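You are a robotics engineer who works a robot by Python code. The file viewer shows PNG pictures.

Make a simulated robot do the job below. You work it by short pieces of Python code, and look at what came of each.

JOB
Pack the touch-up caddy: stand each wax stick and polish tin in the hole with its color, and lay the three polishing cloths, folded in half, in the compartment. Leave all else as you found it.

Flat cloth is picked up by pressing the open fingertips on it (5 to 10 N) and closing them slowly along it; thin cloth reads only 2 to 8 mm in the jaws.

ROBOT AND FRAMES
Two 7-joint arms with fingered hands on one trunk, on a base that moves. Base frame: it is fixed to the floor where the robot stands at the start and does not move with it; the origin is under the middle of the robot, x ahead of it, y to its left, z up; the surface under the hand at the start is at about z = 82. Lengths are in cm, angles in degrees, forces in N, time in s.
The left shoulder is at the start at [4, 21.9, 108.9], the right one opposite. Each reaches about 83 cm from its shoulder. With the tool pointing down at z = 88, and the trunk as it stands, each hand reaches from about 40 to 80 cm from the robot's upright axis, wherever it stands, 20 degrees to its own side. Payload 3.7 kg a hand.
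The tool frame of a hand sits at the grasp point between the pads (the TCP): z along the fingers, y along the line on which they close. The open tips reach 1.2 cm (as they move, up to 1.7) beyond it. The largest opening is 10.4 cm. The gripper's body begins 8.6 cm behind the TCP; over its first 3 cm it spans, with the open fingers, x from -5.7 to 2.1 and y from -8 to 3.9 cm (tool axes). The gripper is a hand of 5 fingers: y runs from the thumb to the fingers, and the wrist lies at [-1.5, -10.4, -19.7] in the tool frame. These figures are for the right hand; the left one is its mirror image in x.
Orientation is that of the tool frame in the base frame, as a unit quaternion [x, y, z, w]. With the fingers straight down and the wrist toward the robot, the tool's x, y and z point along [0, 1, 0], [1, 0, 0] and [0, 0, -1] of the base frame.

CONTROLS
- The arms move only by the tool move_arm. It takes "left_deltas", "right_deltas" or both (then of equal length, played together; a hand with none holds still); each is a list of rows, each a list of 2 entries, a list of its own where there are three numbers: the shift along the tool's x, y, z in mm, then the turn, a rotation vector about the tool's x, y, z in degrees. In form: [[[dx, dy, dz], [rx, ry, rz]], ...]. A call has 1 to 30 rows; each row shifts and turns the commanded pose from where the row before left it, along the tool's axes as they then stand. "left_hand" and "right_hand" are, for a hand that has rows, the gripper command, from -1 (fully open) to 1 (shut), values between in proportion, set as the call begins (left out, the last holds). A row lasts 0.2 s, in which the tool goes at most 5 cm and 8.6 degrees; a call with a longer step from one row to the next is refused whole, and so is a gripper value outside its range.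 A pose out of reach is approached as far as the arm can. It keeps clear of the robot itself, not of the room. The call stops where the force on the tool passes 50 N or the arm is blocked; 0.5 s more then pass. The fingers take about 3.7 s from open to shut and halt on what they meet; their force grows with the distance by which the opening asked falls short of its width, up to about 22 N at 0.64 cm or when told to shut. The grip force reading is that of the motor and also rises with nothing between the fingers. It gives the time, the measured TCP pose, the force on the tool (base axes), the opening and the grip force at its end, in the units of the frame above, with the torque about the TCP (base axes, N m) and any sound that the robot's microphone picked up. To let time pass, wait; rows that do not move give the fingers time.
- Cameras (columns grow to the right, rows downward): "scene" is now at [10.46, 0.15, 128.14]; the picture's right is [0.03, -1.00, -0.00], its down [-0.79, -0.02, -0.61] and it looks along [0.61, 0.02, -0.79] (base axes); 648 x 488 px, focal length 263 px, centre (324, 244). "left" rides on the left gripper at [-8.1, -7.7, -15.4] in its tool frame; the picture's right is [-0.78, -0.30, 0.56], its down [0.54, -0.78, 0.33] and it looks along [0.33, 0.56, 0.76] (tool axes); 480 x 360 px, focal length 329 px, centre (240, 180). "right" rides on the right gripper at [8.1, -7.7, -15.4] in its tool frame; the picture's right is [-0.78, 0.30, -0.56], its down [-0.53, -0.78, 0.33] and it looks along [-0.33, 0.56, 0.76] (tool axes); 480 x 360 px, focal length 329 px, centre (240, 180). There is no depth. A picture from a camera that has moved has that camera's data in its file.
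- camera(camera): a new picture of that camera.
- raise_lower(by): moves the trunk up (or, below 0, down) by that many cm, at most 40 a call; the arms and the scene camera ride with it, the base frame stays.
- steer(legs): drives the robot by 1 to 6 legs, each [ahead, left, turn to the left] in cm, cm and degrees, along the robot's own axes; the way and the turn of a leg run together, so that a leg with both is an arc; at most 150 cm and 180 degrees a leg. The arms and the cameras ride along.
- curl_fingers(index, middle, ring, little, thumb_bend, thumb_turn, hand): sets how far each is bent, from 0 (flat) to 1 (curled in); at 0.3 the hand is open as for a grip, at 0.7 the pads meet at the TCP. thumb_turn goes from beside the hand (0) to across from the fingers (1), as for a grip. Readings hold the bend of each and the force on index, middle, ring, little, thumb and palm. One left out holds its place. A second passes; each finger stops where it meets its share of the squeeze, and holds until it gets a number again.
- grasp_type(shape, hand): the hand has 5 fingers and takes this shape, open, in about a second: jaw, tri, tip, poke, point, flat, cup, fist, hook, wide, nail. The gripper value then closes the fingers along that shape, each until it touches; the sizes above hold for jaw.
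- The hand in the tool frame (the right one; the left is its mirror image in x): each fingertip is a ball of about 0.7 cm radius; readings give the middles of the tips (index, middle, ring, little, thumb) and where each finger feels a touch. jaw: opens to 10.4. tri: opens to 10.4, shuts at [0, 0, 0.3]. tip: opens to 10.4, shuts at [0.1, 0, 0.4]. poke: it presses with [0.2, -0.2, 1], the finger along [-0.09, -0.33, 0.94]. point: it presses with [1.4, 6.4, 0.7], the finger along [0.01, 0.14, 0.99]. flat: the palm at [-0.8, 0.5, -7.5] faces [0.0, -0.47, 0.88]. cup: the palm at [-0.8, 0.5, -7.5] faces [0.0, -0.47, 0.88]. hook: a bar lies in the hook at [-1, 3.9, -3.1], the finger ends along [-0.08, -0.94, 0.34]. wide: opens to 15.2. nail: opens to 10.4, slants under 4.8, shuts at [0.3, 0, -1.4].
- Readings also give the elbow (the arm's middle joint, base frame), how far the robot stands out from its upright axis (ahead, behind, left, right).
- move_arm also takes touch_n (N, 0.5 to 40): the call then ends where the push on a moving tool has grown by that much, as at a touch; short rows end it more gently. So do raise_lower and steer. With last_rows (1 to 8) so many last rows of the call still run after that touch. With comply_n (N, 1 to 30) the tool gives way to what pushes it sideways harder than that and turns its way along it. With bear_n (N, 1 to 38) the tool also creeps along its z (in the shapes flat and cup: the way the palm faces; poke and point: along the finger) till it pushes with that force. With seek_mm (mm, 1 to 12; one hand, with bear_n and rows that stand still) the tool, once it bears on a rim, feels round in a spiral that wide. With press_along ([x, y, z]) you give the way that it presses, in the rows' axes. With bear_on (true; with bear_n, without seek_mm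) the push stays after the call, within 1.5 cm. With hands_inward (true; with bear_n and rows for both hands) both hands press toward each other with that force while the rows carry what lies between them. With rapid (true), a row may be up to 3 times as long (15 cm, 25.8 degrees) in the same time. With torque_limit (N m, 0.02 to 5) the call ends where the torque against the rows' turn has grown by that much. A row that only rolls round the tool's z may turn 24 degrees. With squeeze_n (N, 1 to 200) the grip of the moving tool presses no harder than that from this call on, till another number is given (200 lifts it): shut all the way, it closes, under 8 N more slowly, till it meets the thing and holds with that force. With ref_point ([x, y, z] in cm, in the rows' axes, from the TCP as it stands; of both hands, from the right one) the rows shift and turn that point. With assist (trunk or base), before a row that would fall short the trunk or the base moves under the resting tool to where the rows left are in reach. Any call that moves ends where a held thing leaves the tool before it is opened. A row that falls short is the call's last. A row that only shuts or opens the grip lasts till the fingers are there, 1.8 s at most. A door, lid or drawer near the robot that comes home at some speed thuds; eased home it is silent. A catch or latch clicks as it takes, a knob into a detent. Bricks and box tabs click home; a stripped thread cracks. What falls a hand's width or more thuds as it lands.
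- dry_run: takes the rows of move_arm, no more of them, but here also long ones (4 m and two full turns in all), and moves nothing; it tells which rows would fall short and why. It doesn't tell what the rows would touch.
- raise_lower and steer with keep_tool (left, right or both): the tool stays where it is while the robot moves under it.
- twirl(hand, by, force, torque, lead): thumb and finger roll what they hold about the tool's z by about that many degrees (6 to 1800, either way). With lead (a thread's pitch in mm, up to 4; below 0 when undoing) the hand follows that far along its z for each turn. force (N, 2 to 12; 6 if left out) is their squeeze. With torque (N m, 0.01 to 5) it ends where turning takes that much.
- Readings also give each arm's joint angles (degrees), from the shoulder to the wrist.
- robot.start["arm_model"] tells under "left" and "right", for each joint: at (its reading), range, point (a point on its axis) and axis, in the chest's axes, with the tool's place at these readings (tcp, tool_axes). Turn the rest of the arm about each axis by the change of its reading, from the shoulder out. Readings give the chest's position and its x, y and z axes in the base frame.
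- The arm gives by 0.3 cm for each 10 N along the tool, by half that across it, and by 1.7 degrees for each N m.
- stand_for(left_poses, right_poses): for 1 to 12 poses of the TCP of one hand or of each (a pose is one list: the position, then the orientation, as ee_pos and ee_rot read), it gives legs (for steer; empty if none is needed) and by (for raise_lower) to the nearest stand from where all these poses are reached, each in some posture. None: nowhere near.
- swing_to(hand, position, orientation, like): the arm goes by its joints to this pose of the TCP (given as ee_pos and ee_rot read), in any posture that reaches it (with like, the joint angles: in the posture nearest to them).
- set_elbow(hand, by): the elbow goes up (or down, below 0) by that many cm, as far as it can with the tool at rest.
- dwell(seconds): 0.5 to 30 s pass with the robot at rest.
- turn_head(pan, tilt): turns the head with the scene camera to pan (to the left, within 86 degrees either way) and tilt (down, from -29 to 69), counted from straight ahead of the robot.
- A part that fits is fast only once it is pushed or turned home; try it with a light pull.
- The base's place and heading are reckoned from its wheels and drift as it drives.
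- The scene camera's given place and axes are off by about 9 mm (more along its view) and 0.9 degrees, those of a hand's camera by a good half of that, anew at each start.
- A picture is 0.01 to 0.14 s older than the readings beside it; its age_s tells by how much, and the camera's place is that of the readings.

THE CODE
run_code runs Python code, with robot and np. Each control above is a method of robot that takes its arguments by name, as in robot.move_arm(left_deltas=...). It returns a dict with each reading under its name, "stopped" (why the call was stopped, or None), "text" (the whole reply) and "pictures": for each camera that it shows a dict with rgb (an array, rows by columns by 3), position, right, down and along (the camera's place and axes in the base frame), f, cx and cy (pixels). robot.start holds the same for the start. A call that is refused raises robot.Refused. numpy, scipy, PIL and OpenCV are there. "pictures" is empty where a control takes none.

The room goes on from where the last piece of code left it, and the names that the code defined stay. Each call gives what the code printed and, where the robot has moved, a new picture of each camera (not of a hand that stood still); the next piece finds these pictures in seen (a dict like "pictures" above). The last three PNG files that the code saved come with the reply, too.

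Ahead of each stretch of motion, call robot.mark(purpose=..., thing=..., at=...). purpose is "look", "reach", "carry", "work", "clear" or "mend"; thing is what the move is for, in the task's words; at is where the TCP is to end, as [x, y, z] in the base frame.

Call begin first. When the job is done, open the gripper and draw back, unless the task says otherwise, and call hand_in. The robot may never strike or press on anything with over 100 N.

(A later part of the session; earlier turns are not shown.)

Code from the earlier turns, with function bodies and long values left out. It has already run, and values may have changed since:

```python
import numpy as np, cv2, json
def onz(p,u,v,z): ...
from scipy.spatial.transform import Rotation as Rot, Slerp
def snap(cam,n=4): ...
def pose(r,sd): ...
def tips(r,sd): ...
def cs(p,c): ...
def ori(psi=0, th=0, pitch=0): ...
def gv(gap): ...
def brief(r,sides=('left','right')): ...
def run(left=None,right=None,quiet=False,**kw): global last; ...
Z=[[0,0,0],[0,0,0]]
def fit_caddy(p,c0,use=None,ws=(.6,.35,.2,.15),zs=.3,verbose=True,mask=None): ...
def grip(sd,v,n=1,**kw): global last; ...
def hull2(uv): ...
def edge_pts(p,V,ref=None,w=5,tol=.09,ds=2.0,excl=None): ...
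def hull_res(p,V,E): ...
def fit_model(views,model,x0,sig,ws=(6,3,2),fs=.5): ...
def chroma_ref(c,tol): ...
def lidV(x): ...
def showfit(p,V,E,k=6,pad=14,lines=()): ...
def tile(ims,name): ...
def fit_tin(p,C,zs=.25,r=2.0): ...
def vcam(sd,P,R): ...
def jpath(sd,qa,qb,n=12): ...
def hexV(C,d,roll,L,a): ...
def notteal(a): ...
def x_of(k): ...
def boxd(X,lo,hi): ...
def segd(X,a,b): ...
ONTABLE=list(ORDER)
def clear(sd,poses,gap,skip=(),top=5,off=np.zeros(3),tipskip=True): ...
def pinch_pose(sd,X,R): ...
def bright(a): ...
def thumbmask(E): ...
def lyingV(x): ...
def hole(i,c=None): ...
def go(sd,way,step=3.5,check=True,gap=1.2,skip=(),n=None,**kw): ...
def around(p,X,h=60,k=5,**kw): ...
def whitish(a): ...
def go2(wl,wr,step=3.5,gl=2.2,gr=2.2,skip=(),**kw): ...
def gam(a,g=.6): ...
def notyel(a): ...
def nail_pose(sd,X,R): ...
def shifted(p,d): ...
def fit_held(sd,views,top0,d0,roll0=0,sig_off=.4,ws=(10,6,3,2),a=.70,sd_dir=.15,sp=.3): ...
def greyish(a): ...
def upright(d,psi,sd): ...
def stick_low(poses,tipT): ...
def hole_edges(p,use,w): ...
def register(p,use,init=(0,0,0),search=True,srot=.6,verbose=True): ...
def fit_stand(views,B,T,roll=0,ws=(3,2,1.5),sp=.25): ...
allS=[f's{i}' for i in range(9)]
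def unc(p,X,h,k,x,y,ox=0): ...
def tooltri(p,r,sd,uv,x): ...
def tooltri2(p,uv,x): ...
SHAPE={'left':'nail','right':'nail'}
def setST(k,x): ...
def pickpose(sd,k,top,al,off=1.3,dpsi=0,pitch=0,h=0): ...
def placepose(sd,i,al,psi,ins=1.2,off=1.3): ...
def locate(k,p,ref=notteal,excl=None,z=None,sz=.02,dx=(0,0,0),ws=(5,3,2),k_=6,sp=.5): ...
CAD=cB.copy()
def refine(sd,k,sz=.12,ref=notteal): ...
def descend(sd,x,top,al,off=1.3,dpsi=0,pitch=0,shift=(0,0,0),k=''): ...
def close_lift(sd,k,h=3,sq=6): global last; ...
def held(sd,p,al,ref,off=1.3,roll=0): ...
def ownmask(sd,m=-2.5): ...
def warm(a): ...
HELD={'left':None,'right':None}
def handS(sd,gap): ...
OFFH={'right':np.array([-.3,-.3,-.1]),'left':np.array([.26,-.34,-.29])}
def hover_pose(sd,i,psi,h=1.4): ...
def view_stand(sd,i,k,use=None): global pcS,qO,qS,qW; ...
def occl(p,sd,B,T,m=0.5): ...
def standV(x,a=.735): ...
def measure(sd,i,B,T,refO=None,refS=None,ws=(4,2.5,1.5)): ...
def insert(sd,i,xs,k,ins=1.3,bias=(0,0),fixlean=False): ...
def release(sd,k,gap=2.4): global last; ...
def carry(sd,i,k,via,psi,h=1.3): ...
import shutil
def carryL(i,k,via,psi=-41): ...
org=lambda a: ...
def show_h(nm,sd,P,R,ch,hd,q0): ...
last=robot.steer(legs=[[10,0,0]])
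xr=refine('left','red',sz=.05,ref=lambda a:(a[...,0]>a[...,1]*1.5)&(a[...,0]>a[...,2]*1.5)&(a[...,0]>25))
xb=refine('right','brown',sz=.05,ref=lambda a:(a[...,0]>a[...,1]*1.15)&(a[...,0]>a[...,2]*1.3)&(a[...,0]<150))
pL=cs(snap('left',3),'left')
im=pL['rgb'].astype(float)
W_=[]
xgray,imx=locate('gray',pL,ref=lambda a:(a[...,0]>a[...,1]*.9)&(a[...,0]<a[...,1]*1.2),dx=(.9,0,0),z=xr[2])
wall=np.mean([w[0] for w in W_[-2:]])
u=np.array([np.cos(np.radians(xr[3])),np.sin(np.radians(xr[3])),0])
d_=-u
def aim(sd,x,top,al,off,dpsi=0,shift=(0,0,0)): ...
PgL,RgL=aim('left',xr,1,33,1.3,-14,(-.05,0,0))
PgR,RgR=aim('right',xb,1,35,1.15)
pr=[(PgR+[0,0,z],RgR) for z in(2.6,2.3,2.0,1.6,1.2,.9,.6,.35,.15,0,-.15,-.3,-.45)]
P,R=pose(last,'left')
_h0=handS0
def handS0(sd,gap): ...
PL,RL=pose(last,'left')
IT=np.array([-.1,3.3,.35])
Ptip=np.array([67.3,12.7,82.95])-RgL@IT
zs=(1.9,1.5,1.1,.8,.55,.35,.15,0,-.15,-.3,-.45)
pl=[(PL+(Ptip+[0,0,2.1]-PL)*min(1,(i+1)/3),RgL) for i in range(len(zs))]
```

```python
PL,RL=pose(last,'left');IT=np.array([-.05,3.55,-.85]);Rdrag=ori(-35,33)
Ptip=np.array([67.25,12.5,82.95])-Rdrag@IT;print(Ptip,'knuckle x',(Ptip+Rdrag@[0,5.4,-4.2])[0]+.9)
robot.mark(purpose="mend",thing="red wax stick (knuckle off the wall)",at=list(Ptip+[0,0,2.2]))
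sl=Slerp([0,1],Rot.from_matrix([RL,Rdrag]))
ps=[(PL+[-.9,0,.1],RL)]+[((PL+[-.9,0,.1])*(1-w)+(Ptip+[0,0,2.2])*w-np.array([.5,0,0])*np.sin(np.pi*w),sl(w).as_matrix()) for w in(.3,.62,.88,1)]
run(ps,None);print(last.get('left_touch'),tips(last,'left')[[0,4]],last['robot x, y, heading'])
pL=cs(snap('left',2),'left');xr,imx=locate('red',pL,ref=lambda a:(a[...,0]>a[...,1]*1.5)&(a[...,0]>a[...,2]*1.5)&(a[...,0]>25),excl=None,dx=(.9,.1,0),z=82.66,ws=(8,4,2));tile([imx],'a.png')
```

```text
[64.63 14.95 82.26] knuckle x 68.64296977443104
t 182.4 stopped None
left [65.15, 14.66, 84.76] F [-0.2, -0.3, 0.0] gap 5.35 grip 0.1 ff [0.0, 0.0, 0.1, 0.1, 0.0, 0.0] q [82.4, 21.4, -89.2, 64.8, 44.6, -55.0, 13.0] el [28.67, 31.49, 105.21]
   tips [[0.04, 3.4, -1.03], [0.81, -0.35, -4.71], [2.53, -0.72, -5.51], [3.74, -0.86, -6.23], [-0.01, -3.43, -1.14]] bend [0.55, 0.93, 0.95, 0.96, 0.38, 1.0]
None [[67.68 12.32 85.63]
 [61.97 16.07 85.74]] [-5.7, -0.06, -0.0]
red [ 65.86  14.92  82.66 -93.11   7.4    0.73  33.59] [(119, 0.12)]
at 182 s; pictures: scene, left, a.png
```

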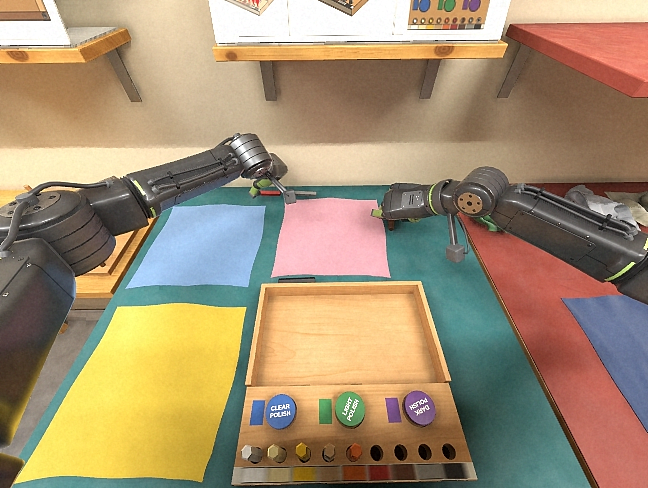

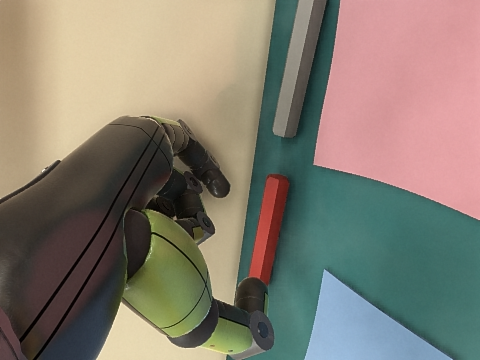

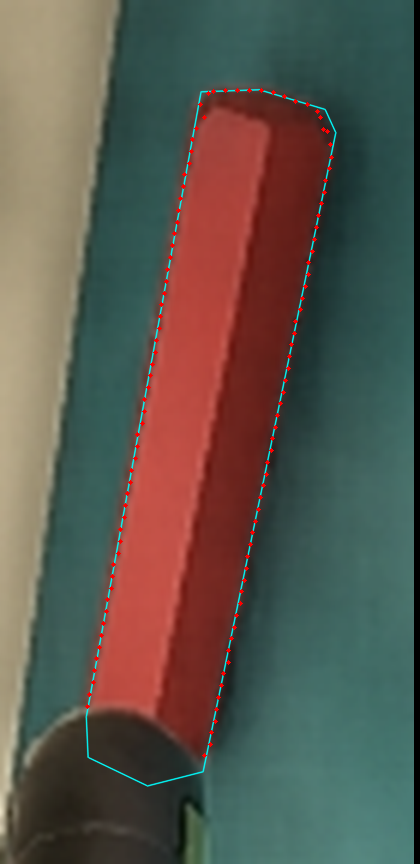

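```python
PL,RL=pose(last,'left');PR,RR=pose(last,'right');IT=np.array([0,3.42,-1.0]);Rdrag=ori(-35,33,-3.5)
tp=[[67.5,12.35,85.0],[67.42,12.4,84.3],[67.4,12.4,83.7],[67.4,12.4,83.25],[67.4,12.4,83.05],[67.15,12.4,83.05],[66.8,12.42,83.05],[66.45,12.45,83.05],[66.1,12.5,83.05],[65.85,12.55,83.05],[65.75,12.55,83.05]]
pl=[(np.array(x)-Rdrag@IT,Rdrag) for x in tp]
pr=[(PgR+[0,0,z],RgR) for z in(2.1,1.8,1.5,1.2,1.0,.8,.65,.5,.4,.35,.3)]
robot.mark(purpose="work",thing="red wax stick (pull it off the wall)",at=list(pl[-1][0]))
run(pl,pr,touch_n=3);print(last.get('left_touch'),tips(last,'left')[[0,4]])
pL=cs(snap('left',2),'left');P,R=pose(last,'left');tile([around(pL,P+R@[0,0,-1.4],90,5)],'a.png')
```

```text
t 184.3 stopped stopped in row 7 (left hand): the force on the tool changed by as much as was asked; the commanded pose now lies on the row's line, as far along as the tool got
left [64.99, 14.74, 82.59] F [-0.5, -0.2, 2.7] gap 5.32 grip 0.0 ff [2.6, 0.1, 0.1, 0.0, 0.0, 0.1] q [80.8, 19.8, -89.8, 61.8, 45.2, -54.4, 10.2] el [28.78, 30.71, 104.31]
   tips [[-0.01, 3.33, -1.0], [0.81, -0.35, -4.71], [2.53, -0.72, -5.51], [3.74, -0.86, -6.23], [-0.01, -3.43, -1.14]] bend [0.56, 0.93, 0.95, 0.96, 0.38, 1.0]
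right [52.31, -17.75, 82.78] F [0.2, -0.2, -0.9] gap 2.55 grip 0.2 ff [0.0, 0.1, 0.0, 0.0, 0.1, 0.0] q [64.6, 50.7, -72.1, 98.3, 70.7, -41.0, -45.0] el [18.1, -45.29, 100.48]
   tips [[0.19, 2.02, -1.38], [-0.8, -0.4, -4.67], [-2.5, -0.69, -5.64], [-3.56, -0.74, -6.19], [0.24, -1.98, -1.48]] bend [0.71, 0.93, 0.95, 0.96, 0.5, 1.0]
[[-0.24, 3.1, -0.18], None, None, None, None] [[67.44 12.35 83.24]
 [61.87 16.16 83.73]]
at 184 s; pictures: scene, right, left, a.png
```

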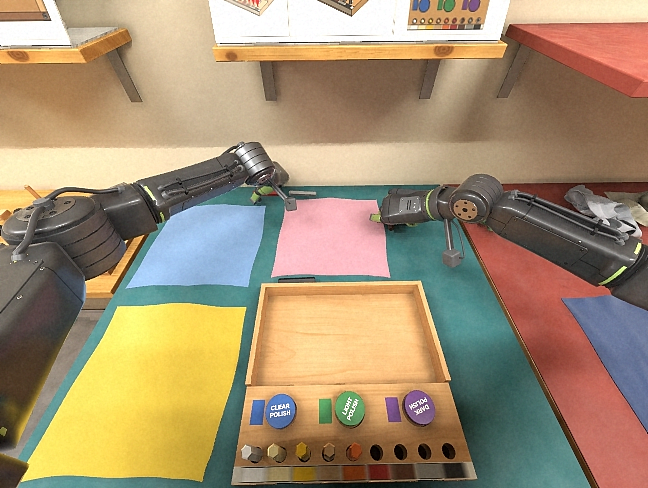

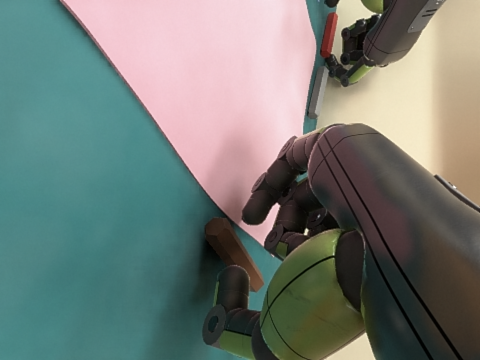

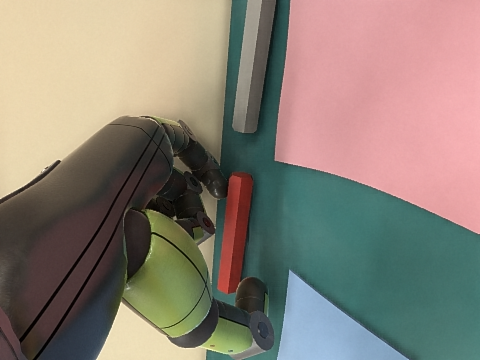

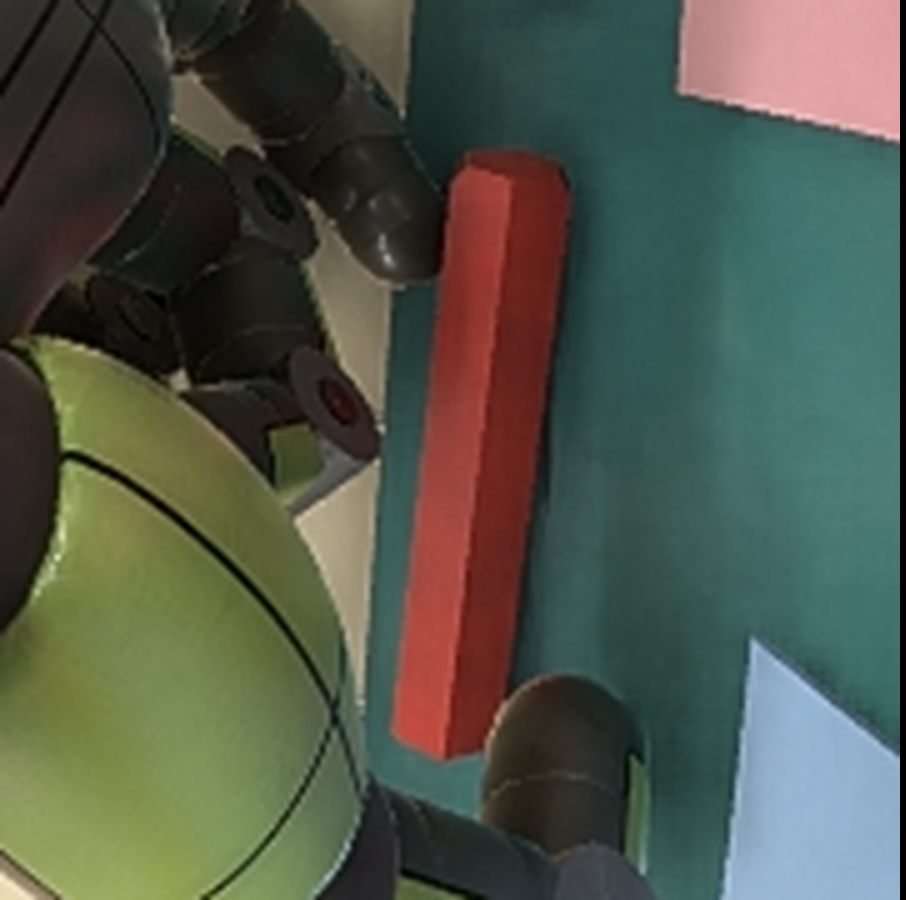

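```python
PL,RL=pose(last,'left')
robot.mark(purpose="work",thing="red wax stick (pull it off the wall)",at=list(PL+[-1.75,.15,.2]))
run([(PL+np.array(d),RL) for d in([-.1,0,.2],[-.4,.02,.2],[-.75,.05,.2],[-1.1,.08,.2],[-1.45,.12,.2],[-1.75,.15,.2])],None,touch_n=4);print(last.get('left_touch'),tips(last,'left')[[0,4]])
pL=cs(snap('left',2),'left');P,R=pose(last,'left');tile([around(pL,P+R@[0,0,-1.4],90,5)],'a.png')
```

```text
t 185.9 stopped None
left [63.21, 14.87, 82.59] F [0.3, -0.1, 0.4] gap 5.32 grip 0.1 ff [0.4, 0.0, 0.0, 0.1, 0.1, 0.0] q [80.5, 22.9, -89.8, 68.7, 43.1, -57.1, 13.6] el [28.31, 32.3, 104.2]
   tips [[-0.01, 3.33, -1.0], [0.81, -0.35, -4.71], [2.53, -0.72, -5.51], [3.74, -0.86, -6.23], [-0.01, -3.43, -1.14]] bend [0.56, 0.93, 0.95, 0.96, 0.38, 1.0]
[[-0.34, 3.24, -0.26], None, None, None, None] [[65.65 12.48 83.24]
 [60.09 16.29 83.73]]
at 186 s; pictures: scene, left, a.png
```

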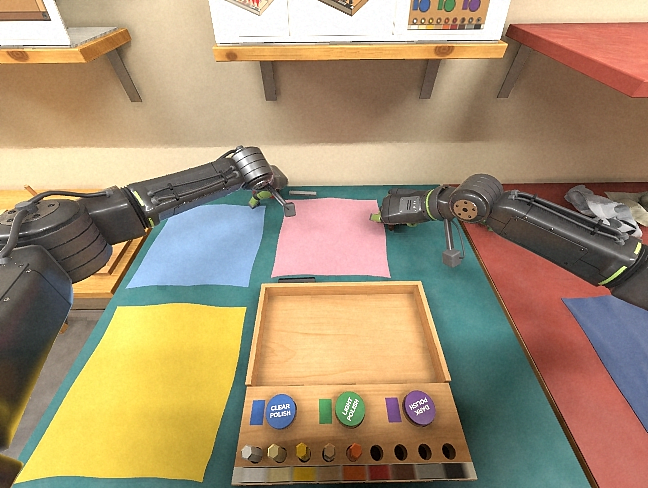

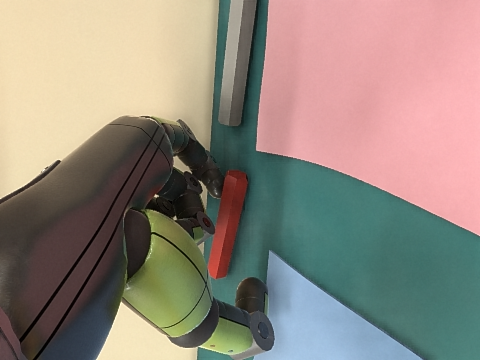

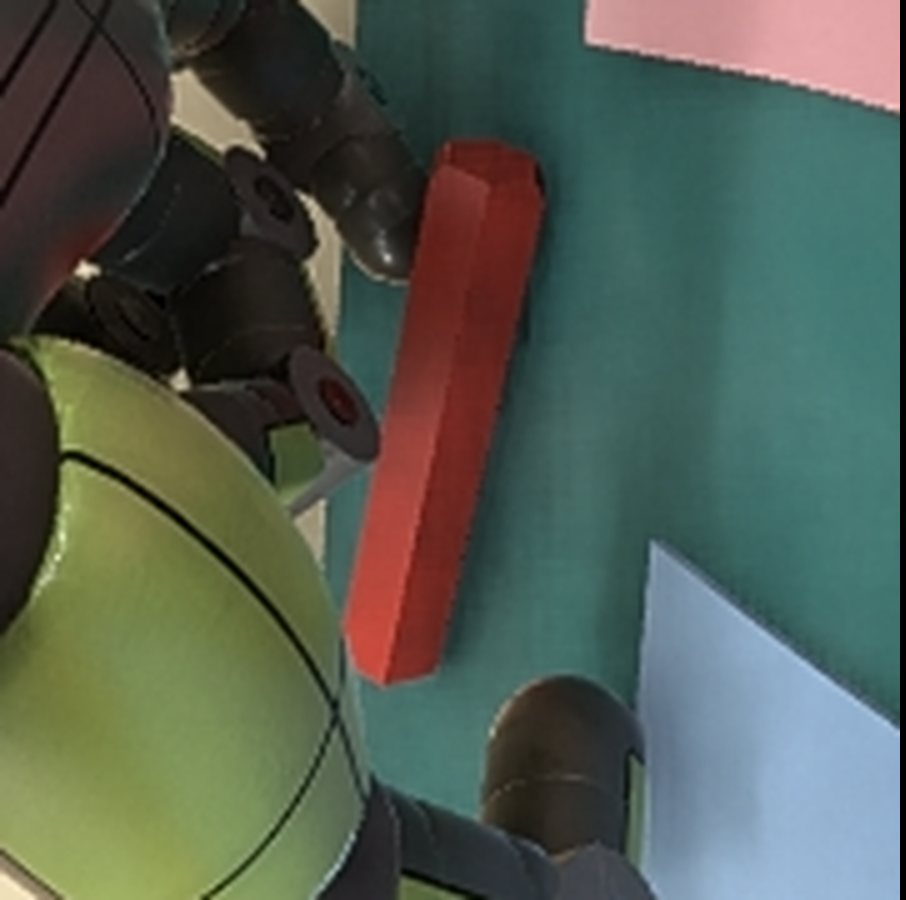

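```python
redf=lambda a:(a[...,0]>a[...,1]*1.6)&(a[...,0]>a[...,2]*1.6)&(a[...,0]>40)
setST('red',[65.0,15.0,82.9,-103]);xr,imx=locate('red',pL,ref=redf,z=82.85,sz=.15,ws=(9,5,3,2));tile([imx],'a.png')
wl=[onz(pL,u,v,xr[2]-.62) for u,v in((219.5,0),(211.5,130))];print(wl)
for dp in(0,-4,-8):
    P,R=aim('left',xr,1,33,1.25,dp);print(dp,P,'knuckle',(P+R@[-.1,4.7,-3.7])[0]+.9)
```

```text
red [  65.15   15.04   82.75 -103.02    7.38    0.73   36.07] [(127, 0.12)]
[array([69.6 ,  1.38, 82.13]), array([69.61,  9.63, 82.13])]
0 [64.82 13.62 81.97] knuckle 69.82325438360257
-4 [64.88 13.6  81.97] knuckle 69.66375364168138
-8 [64.95 13.58 81.97] knuckle 69.48393366387384
at 186 s; pictures: a.png
```

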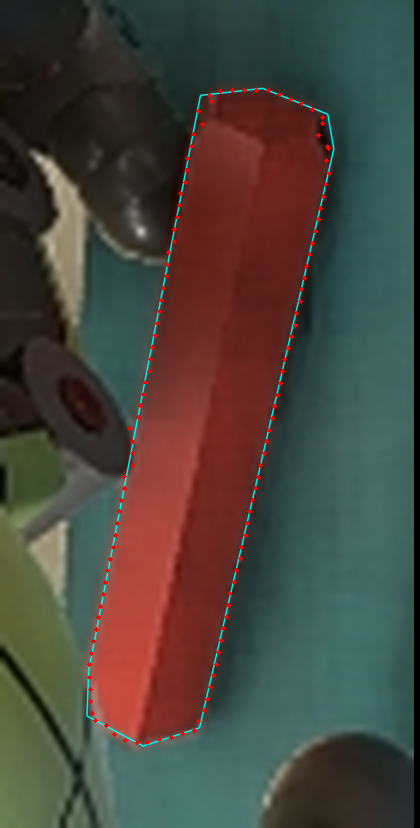

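```python
PL,RL=pose(last,'left')
robot.mark(purpose="work",thing="red wax stick (pull it off the wall)",at=list(PL+[-1.05,.25,0]))
run([(PL+np.array(d),RL) for d in([-.3,.05,.03],[-.7,.15,.03],[-1.05,.25,.03])],None,touch_n=4);print(tips(last,'left')[[0,4]])
pL=cs(snap('left',2),'left')
setST('red',[64.5,15.1,82.9,-110]);xr,imx=locate('red',pL,ref=redf,z=82.92,sz=.03,ws=(9,5,3,2));tile([imx],'a.png')
for dp in(0,-4):
    P,R=aim('left',xr,1,33,1.25,dp);print(dp,P,'knuckle',(P+R@[-.1,4.7,-3.7])[0]+.9)
```

```text
t 187.0 stopped None
left [62.19, 15.16, 82.65] F [0.2, 0.0, 0.0] gap 5.32 grip 0.0 ff [0.0, 0.1, 0.0, 0.0, 0.0, 0.0] q [80.4, 24.7, -89.8, 72.4, 42.2, -58.4, 15.1] el [27.91, 33.21, 104.21]
   tips [[-0.01, 3.33, -1.0], [0.81, -0.35, -4.71], [2.53, -0.72, -5.51], [3.74, -0.86, -6.23], [-0.01, -3.43, -1.14]] bend [0.56, 0.93, 0.95, 0.96, 0.38, 1.0]
[[64.63 12.77 83.3 ]
 [59.07 16.58 83.79]]
red [  64.27   15.2    82.87 -113.54    7.3     0.71   35.63] [(115, 0.19)]
0 [63.69 13.86 82.09] knuckle 68.05979749966413
-4 [63.75 13.83 82.09] knuckle 67.84880258752987
at 187 s; pictures: scene, left, a.png
```

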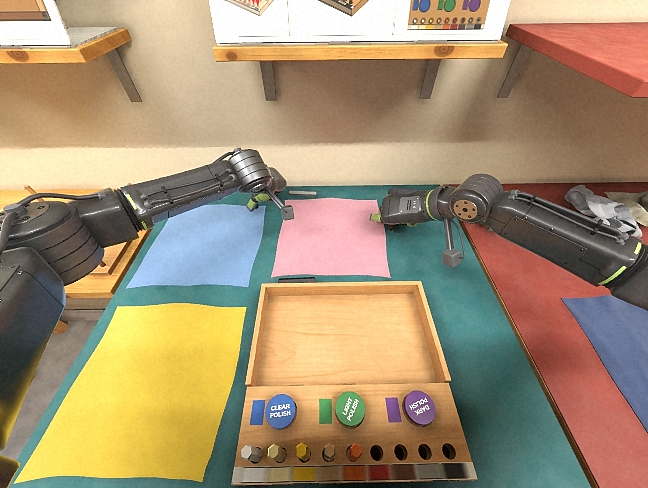

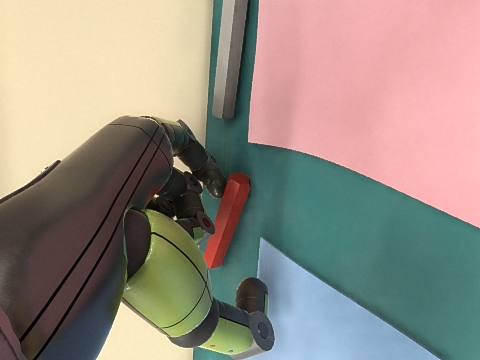

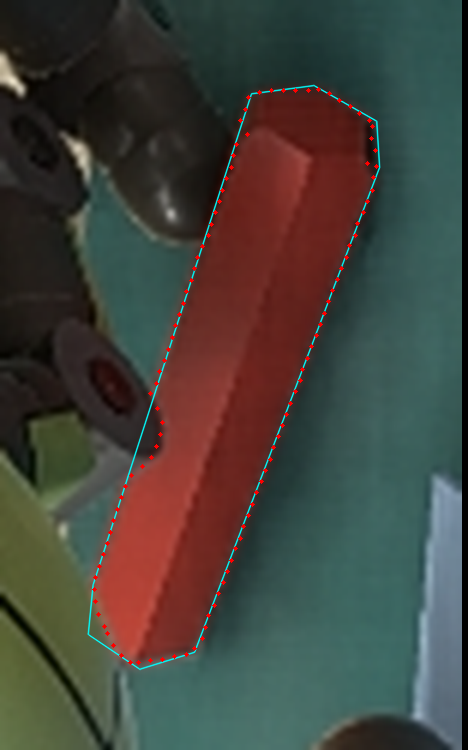

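```python
PL,RL=pose(last,'left');PgL,RgL=aim('left',xr+[.05,0,0,0,0,0,0],1,33,1.2);sl=Slerp([0,1],Rot.from_matrix([RL,RgL]))
robot.mark(purpose="reach",thing="red wax stick",at=list(PgL))
ps=[(PL*(1-w)+(PgL+[0,0,.65])*w,sl(w).as_matrix()) for w in(.35,.7,1)]+[(PgL+[0,0,z],RgL) for z in(.6,.5,.4,.3,.2,.1,0,-.1,-.2,-.3)]
run(ps,None,touch_n=2,left_hand=gv(2.4));print(last.get('left_touch'))
robot.mark(purpose="reach",thing="brown wax stick",at=list(PgR))
run(None,[(PgR+[0,0,z],RgR) for z in(.6,.35,.15,0,-.15,-.3,-.45)],touch_n=2);print(last.get('right_touch'))
tile([around(cs(snap(sd,1),sd),pose(last,sd)[0]+pose(last,sd)[1]@[0,0,-1.4],65,6) for sd in('left','right')],'a.png')
```

```text
t 190.0 stopped stopped in row 12 (left hand): the force on the tool changed by as much as was asked; the commanded pose now lies on the row's line, as far along as the tool got
left [63.69, 13.84, 82.19] F [-0.1, -0.1, 0.9] gap 2.44 grip 0.1 ff [0.4, 0.0, 0.0, 0.0, 0.4, 0.0] q [79.2, 17.5, -88.9, 64.1, 36.2, -63.3, 25.7] el [28.99, 29.4, 103.39]
   tips [[-0.2, 2.02, -1.37], [0.81, -0.35, -4.71], [2.48, -0.7, -5.47], [3.6, -0.84, -6.22], [-0.18, -1.99, -1.46]] bend [0.71, 0.93, 0.95, 0.96, 0.5, 1.0]
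[[-0.64, 1.51, -0.7], None, None, None, [-0.77, -1.48, -0.77]]
t 192.1 stopped stopped in row 7 (right hand): the force on the tool changed by as much as was asked; the commanded pose now lies on the row's line, as far along as the tool got
right [52.29, -17.64, 81.66] F [-0.1, 0.3, 1.7] gap 2.38 grip 0.1 ff [0.1, 0.0, 0.1, 0.0, 0.0, 0.1] q [63.4, 50.3, -72.3, 97.7, 69.9, -39.7, -45.2] el [17.99, -45.18, 99.99]
   tips [[0.2, 1.85, -1.39], [-0.8, -0.4, -4.67], [-2.5, -0.69, -5.64], [-3.56, -0.74, -6.19], [0.24, -1.98, -1.48]] bend [0.71, 0.93, 0.95, 0.96, 0.5, 1.0]
None
at 192 s; pictures: scene, right, left, a.png
```

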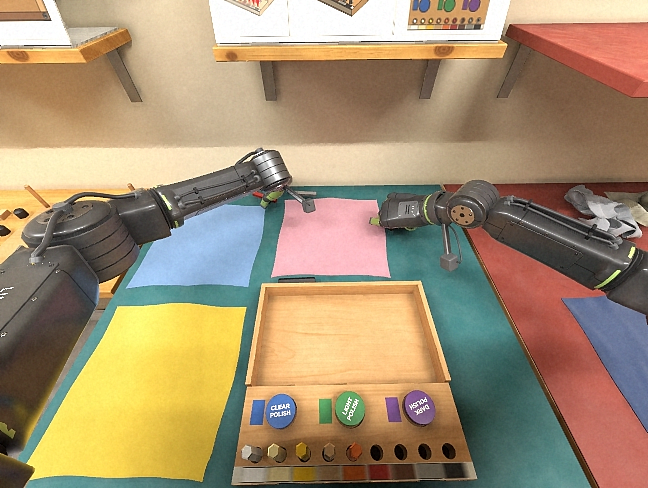

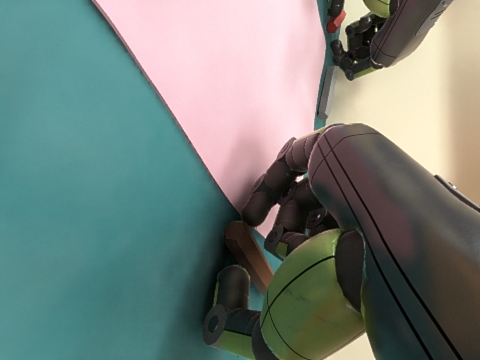

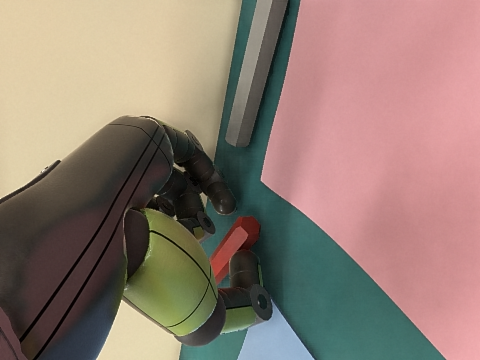

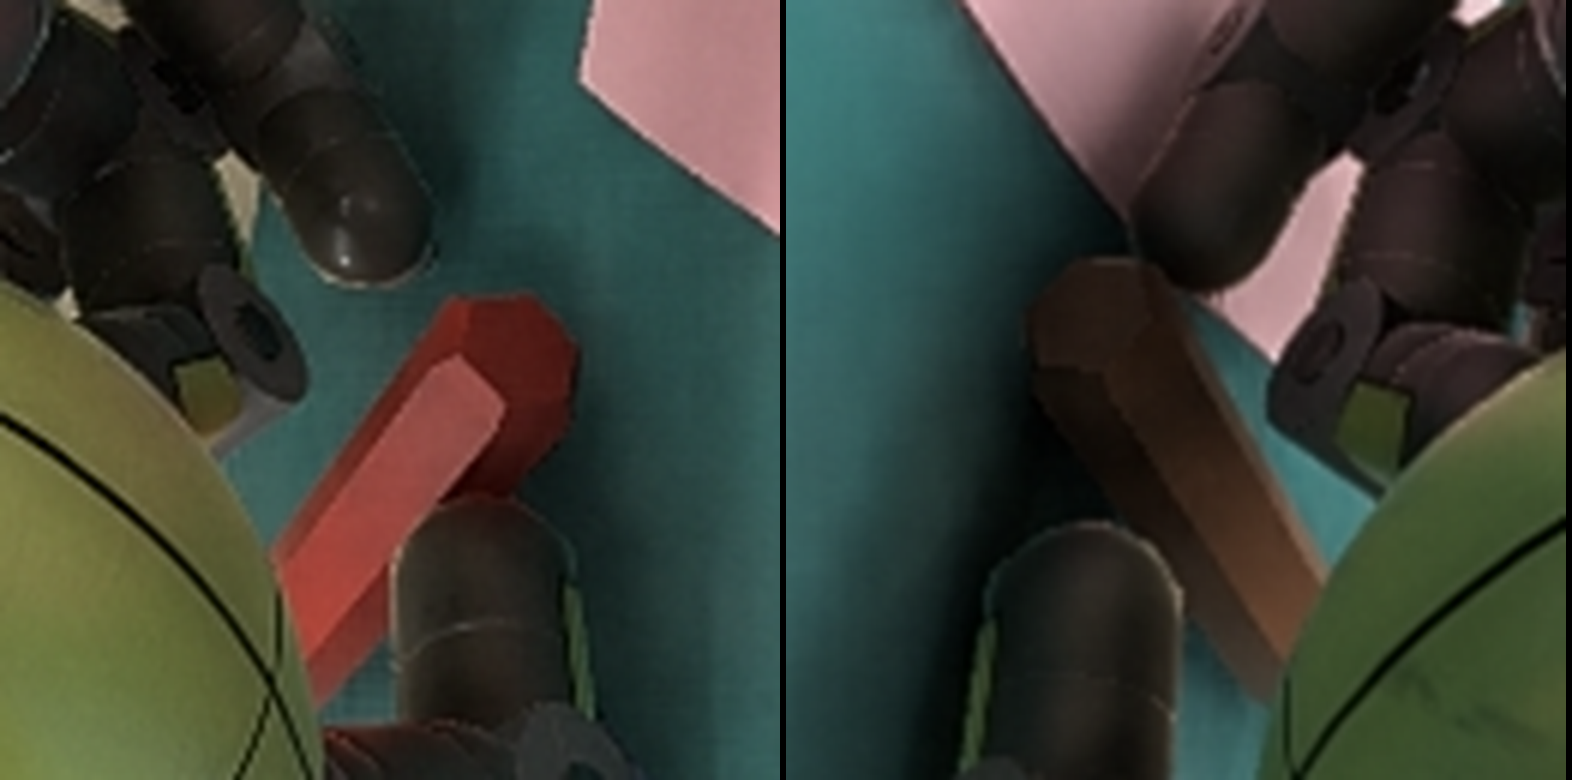

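```python
last=robot.move_arm(left_deltas=[Z],right_deltas=[Z],left_hand=1,right_hand=1,squeeze_n=6);brief(last)
if all(.6<last[sd+'_finger_gap']<1.6 for sd in('left','right')):
    PL,RL=pose(last,'left');PR,RR=pose(last,'right')
    robot.mark(purpose="carry",thing="red and brown wax sticks",at=list(PL+[-1,0,3.2]))
    run([(PL+np.array(d),RL) for d in([0,0,.6],[0,0,1.4],[-.3,0,2.3],[-1,0,3.2])],[(PR+[0,0,z],RR) for z in(.6,1.4,2.3,3.2)]);print(last.get('left_touch'),last.get('right_touch'))
    pHL=cs(snap('left',3),'left');pHR=cs(snap('right',3),'right');ONTABLE.remove('red');ONTABLE.remove('brown')
    tl,dl_,ro,ims=held('left',pHL,31,redf,off=1.1);tr,dr_,ro,ims2=held('right',pHR,31,lambda a:(a[...,0]>a[...,1]*1.22)&(a[...,0]>a[...,2]*1.45)&(a[...,0]<150),off=1.2);tile(ims+ims2,'a.png')
```

```text
t 193.6 stopped None
left [63.65, 13.73, 82.26] F [0.2, -0.3, 2.2] gap 0.95 grip 3.2 ff [4.8, 0.0, 0.0, 0.0, 3.4, 0.0] q [79.2, 17.4, -88.9, 64.0, 36.2, -63.3, 25.7] el [29.0, 29.3, 103.4]
   tips [[-0.3, 1.08, -1.21], [0.76, -0.39, -5.35], [2.52, -0.71, -5.9], [3.57, -0.77, -6.63], [-0.3, -1.42, -1.5]] bend [0.74, 0.97, 0.98, 0.99, 0.5, 1.0]
right [52.23, -17.75, 81.67] F [0.1, 0.2, 1.0] gap 1.01 grip 3.0 ff [4.3, 0.0, 0.1, 0.0, 3.5, 0.0] q [63.4, 50.4, -72.3, 97.7, 70.0, -39.8, -45.3] el [17.99, -45.18, 99.99]
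   tips [[0.27, 1.12, -1.43], [-0.8, -0.39, -5.33], [-2.44, -0.69, -5.98], [-3.59, -0.76, -6.64], [0.18, -1.36, -1.49]] bend [0.74, 0.97, 0.98, 0.99, 0.5, 1.0]
t 194.9 stopped None
left [62.64, 13.83, 85.46] F [0.3, 0.0, 0.5] gap 0.98 grip 2.4 ff [2.8, 0.1, 0.1, 0.0, 2.8, 0.0] q [81.7, 19.7, -87.4, 69.7, 37.6, -67.9, 25.3] el [28.92, 30.59, 104.79]
   tips [[-0.3, 1.08, -1.21], [0.76, -0.39, -5.35], [2.52, -0.64, -6.04], [3.63, -0.72, -6.65], [-0.3, -1.42, -1.5]] bend [0.74, 0.97, 0.99, 1.0, 0.5, 1.0]
right [52.29, -17.71, 84.87] F [0.0, -0.4, -0.4] gap 0.98 grip 3.2 ff [3.4, 0.1, 0.0, 0.0, 3.0, 0.1] q [66.4, 51.0, -70.8, 99.4, 71.9, -43.7, -44.5] el [18.2, -45.52, 101.2]
   tips [[0.45, 1.14, -1.23], [-0.91, -0.41, -5.33], [-2.52, -0.58, -6.1], [-3.58, -0.63, -6.73], [0.3, -1.34, -1.47]] bend [0.74, 0.97, 0.99, 1.0, 0.5, 1.0]
[[-0.45, 0.63, -1.11], None, None, None, [-0.29, -0.8, -1.17]] [[0.21, 0.53, -1.12], None, None, None, [0.31, -0.77, -1.21]]
top [-1.45 -0.05 -1.74] dir [ 0.83 -0.    0.55] alpha 33.6 side -0.0 roll 0 offs [] [(60, 0.09)]
top [ 1.23 -0.36 -1.69] dir [-0.86  0.    0.52] alpha 31.1 side 0.0 roll 2 offs [] [(47, 0.15)]
at 195 s; pictures: scene, right, left, a.png
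```

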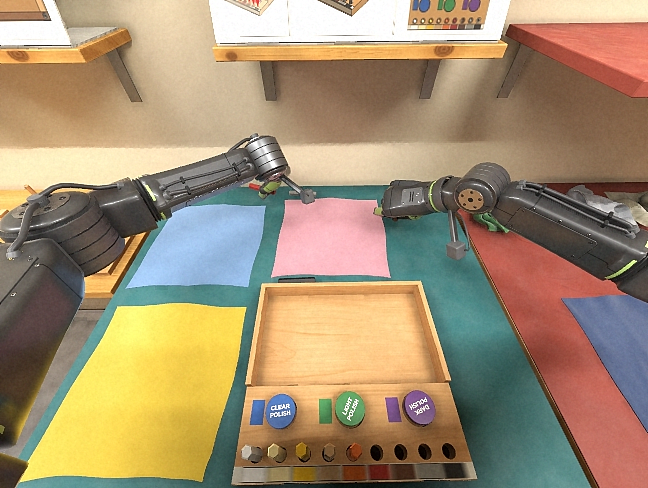

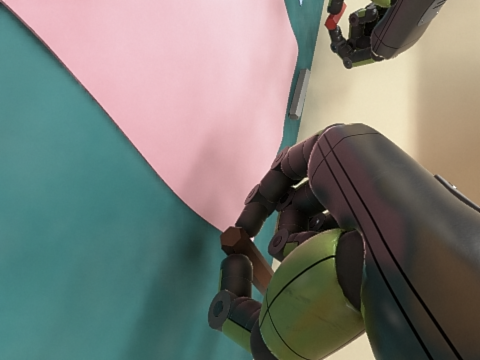

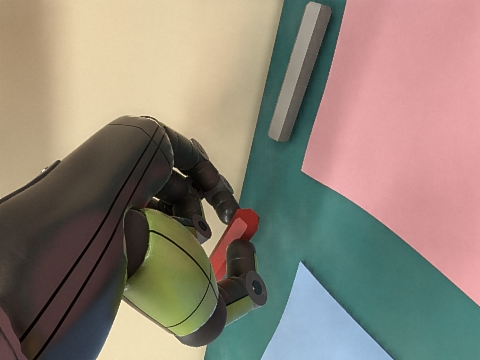

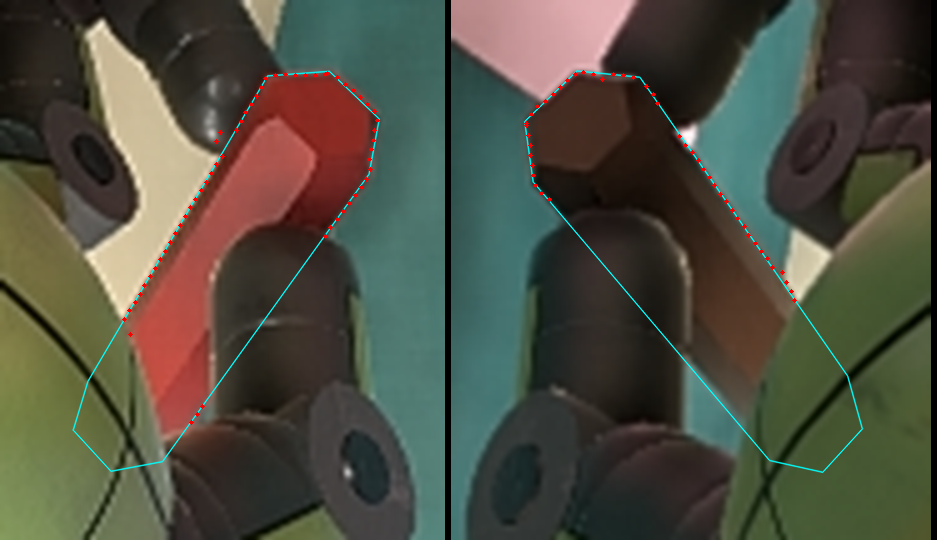

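```python
HELD['left']=(tl,dl_);HELD['right']=(tr,dr_)
robot.mark(purpose="carry",thing="red and brown wax sticks",at=list(pose(last,'left')[0]-[10,0,0]))
last=robot.steer(legs=[[-10,0,0]]);print(last['robot x, y, heading'],last['chest position'],last['stopped'])
Sx=cs(snap('scene',3),'scene');CAD=fit_caddy(Sx,CAD,use=allS[5:],zs=.01)
OFFH['left']=np.array([.3,-.6,-.5])
Pp,Rp=hover_pose('left',5,-41,1.3);RP2=(np.array([22.5,-18.5,93.5]),ori(82,25,30));d=dl_
robot.mark(purpose="carry",thing="red wax stick",at=list(Pp))
go2([([42,9,89.5],ori(-28,16)),([24,-1,94],ori(-40,-25)),(Pp+[3.5,.5,2.2],upright(d,-43,'left')@Rot.from_euler('y',7,degrees=True).as_matrix()),(Pp+[.3,0,.9],Rp),(Pp,Rp)],[([37,-18.5,90.5],ori(80,-15,6)),RP2],gl=1.0,gr=1.0)
B,T=view_stand('left',5,'red');shutil.copy('a.png','b.png')
redS=lambda a:(a[...,0]>a[...,1]*1.7)&(a[...,0]>a[...,2]*1.7)&(a[...,0]>60)&(a[...,1]<a[...,2]*1.45)
xs=measure('left',5,B,T+[.1,-.2,0],refO=redS,refS=redS,ws=(4,2,1.2))
```

```text
[-15.18, 0.06, -0.4] [-15.06, -0.03, 109.08] None
caddy [ 8.44 -3.84 84.94  0.12] dr -0.003 med 0.016 {'s5': 36, 's6': 36, 's7': 36, 's8': 36}
17 rows; every row is in reach hands 9.8 [('block', (0.72, 16, 86)), ('up_orange', (1.2, 16, 13)), ('tingreen', (1.75, 14, 86))] [('wallR', (3.52, 16, 86)), ('table', (3.6, 0, 80)), ('wallF', (3.79, 10, 86))]
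t 201.2 stopped None
left [8.32, -8.01, 91.06] F [-0.2, 0.1, 0.1] gap 0.92 grip 2.9 ff [2.8, 0.1, 0.0, 0.0, 2.7, 0.1] q [46.0, 37.2, -65.2, 136.7, 64.6, -46.7, 65.9] el [8.4, 39.61, 91.5]
   tips [[-0.3, 1.08, -1.21], [0.8, -0.35, -5.43], [2.5, -0.63, -6.18], [3.62, -0.74, -6.8], [-0.3, -1.42, -1.5]] bend [0.74, 0.98, 0.99, 1.0, 0.5, 1.0]
right [22.38, -18.41, 93.47] F [0.3, 0.1, -0.9] gap 0.98 grip 2.9 ff [3.2, 0.0, 0.1, 0.0, 2.9, 0.0] q [56.8, 62.3, -56.0, 95.9, 144.4, -77.2, -57.2] el [2.69, -49.2, 101.21]
   tips [[0.45, 1.14, -1.23], [-0.91, -0.41, -5.33], [-2.52, -0.58, -6.1], [-3.58, -0.63, -6.73], [0.3, -1.34, -1.47]] bend [0.74, 0.97, 0.99, 1.0, 0.5, 1.0]
reg [ 0.45  0.65 -0.11 -0.24 -0.11 -0.02 -0.07] {'s5': 32, 's6': 32, 's7': 32} med px 0.07
reg [ 0.02  0.01  0.01  0.04 -0.02  0.21 -0.01] {'s5': 18, 's6': 30, 's7': 32, 's8': 32} med px 0.1
pred foot [ 8.38 -6.87 86.32] hole [ 8.45 -6.91 84.94]
foot [ 8.58 -6.82 86.23] lean deg [-0.95 -2.83] roll 0 [(49, 0.18), (23, 0.24)]
to hole [-0.13 -0.1  -1.28]
at 201 s; pictures: scene, right, left, b.png, a.png
```

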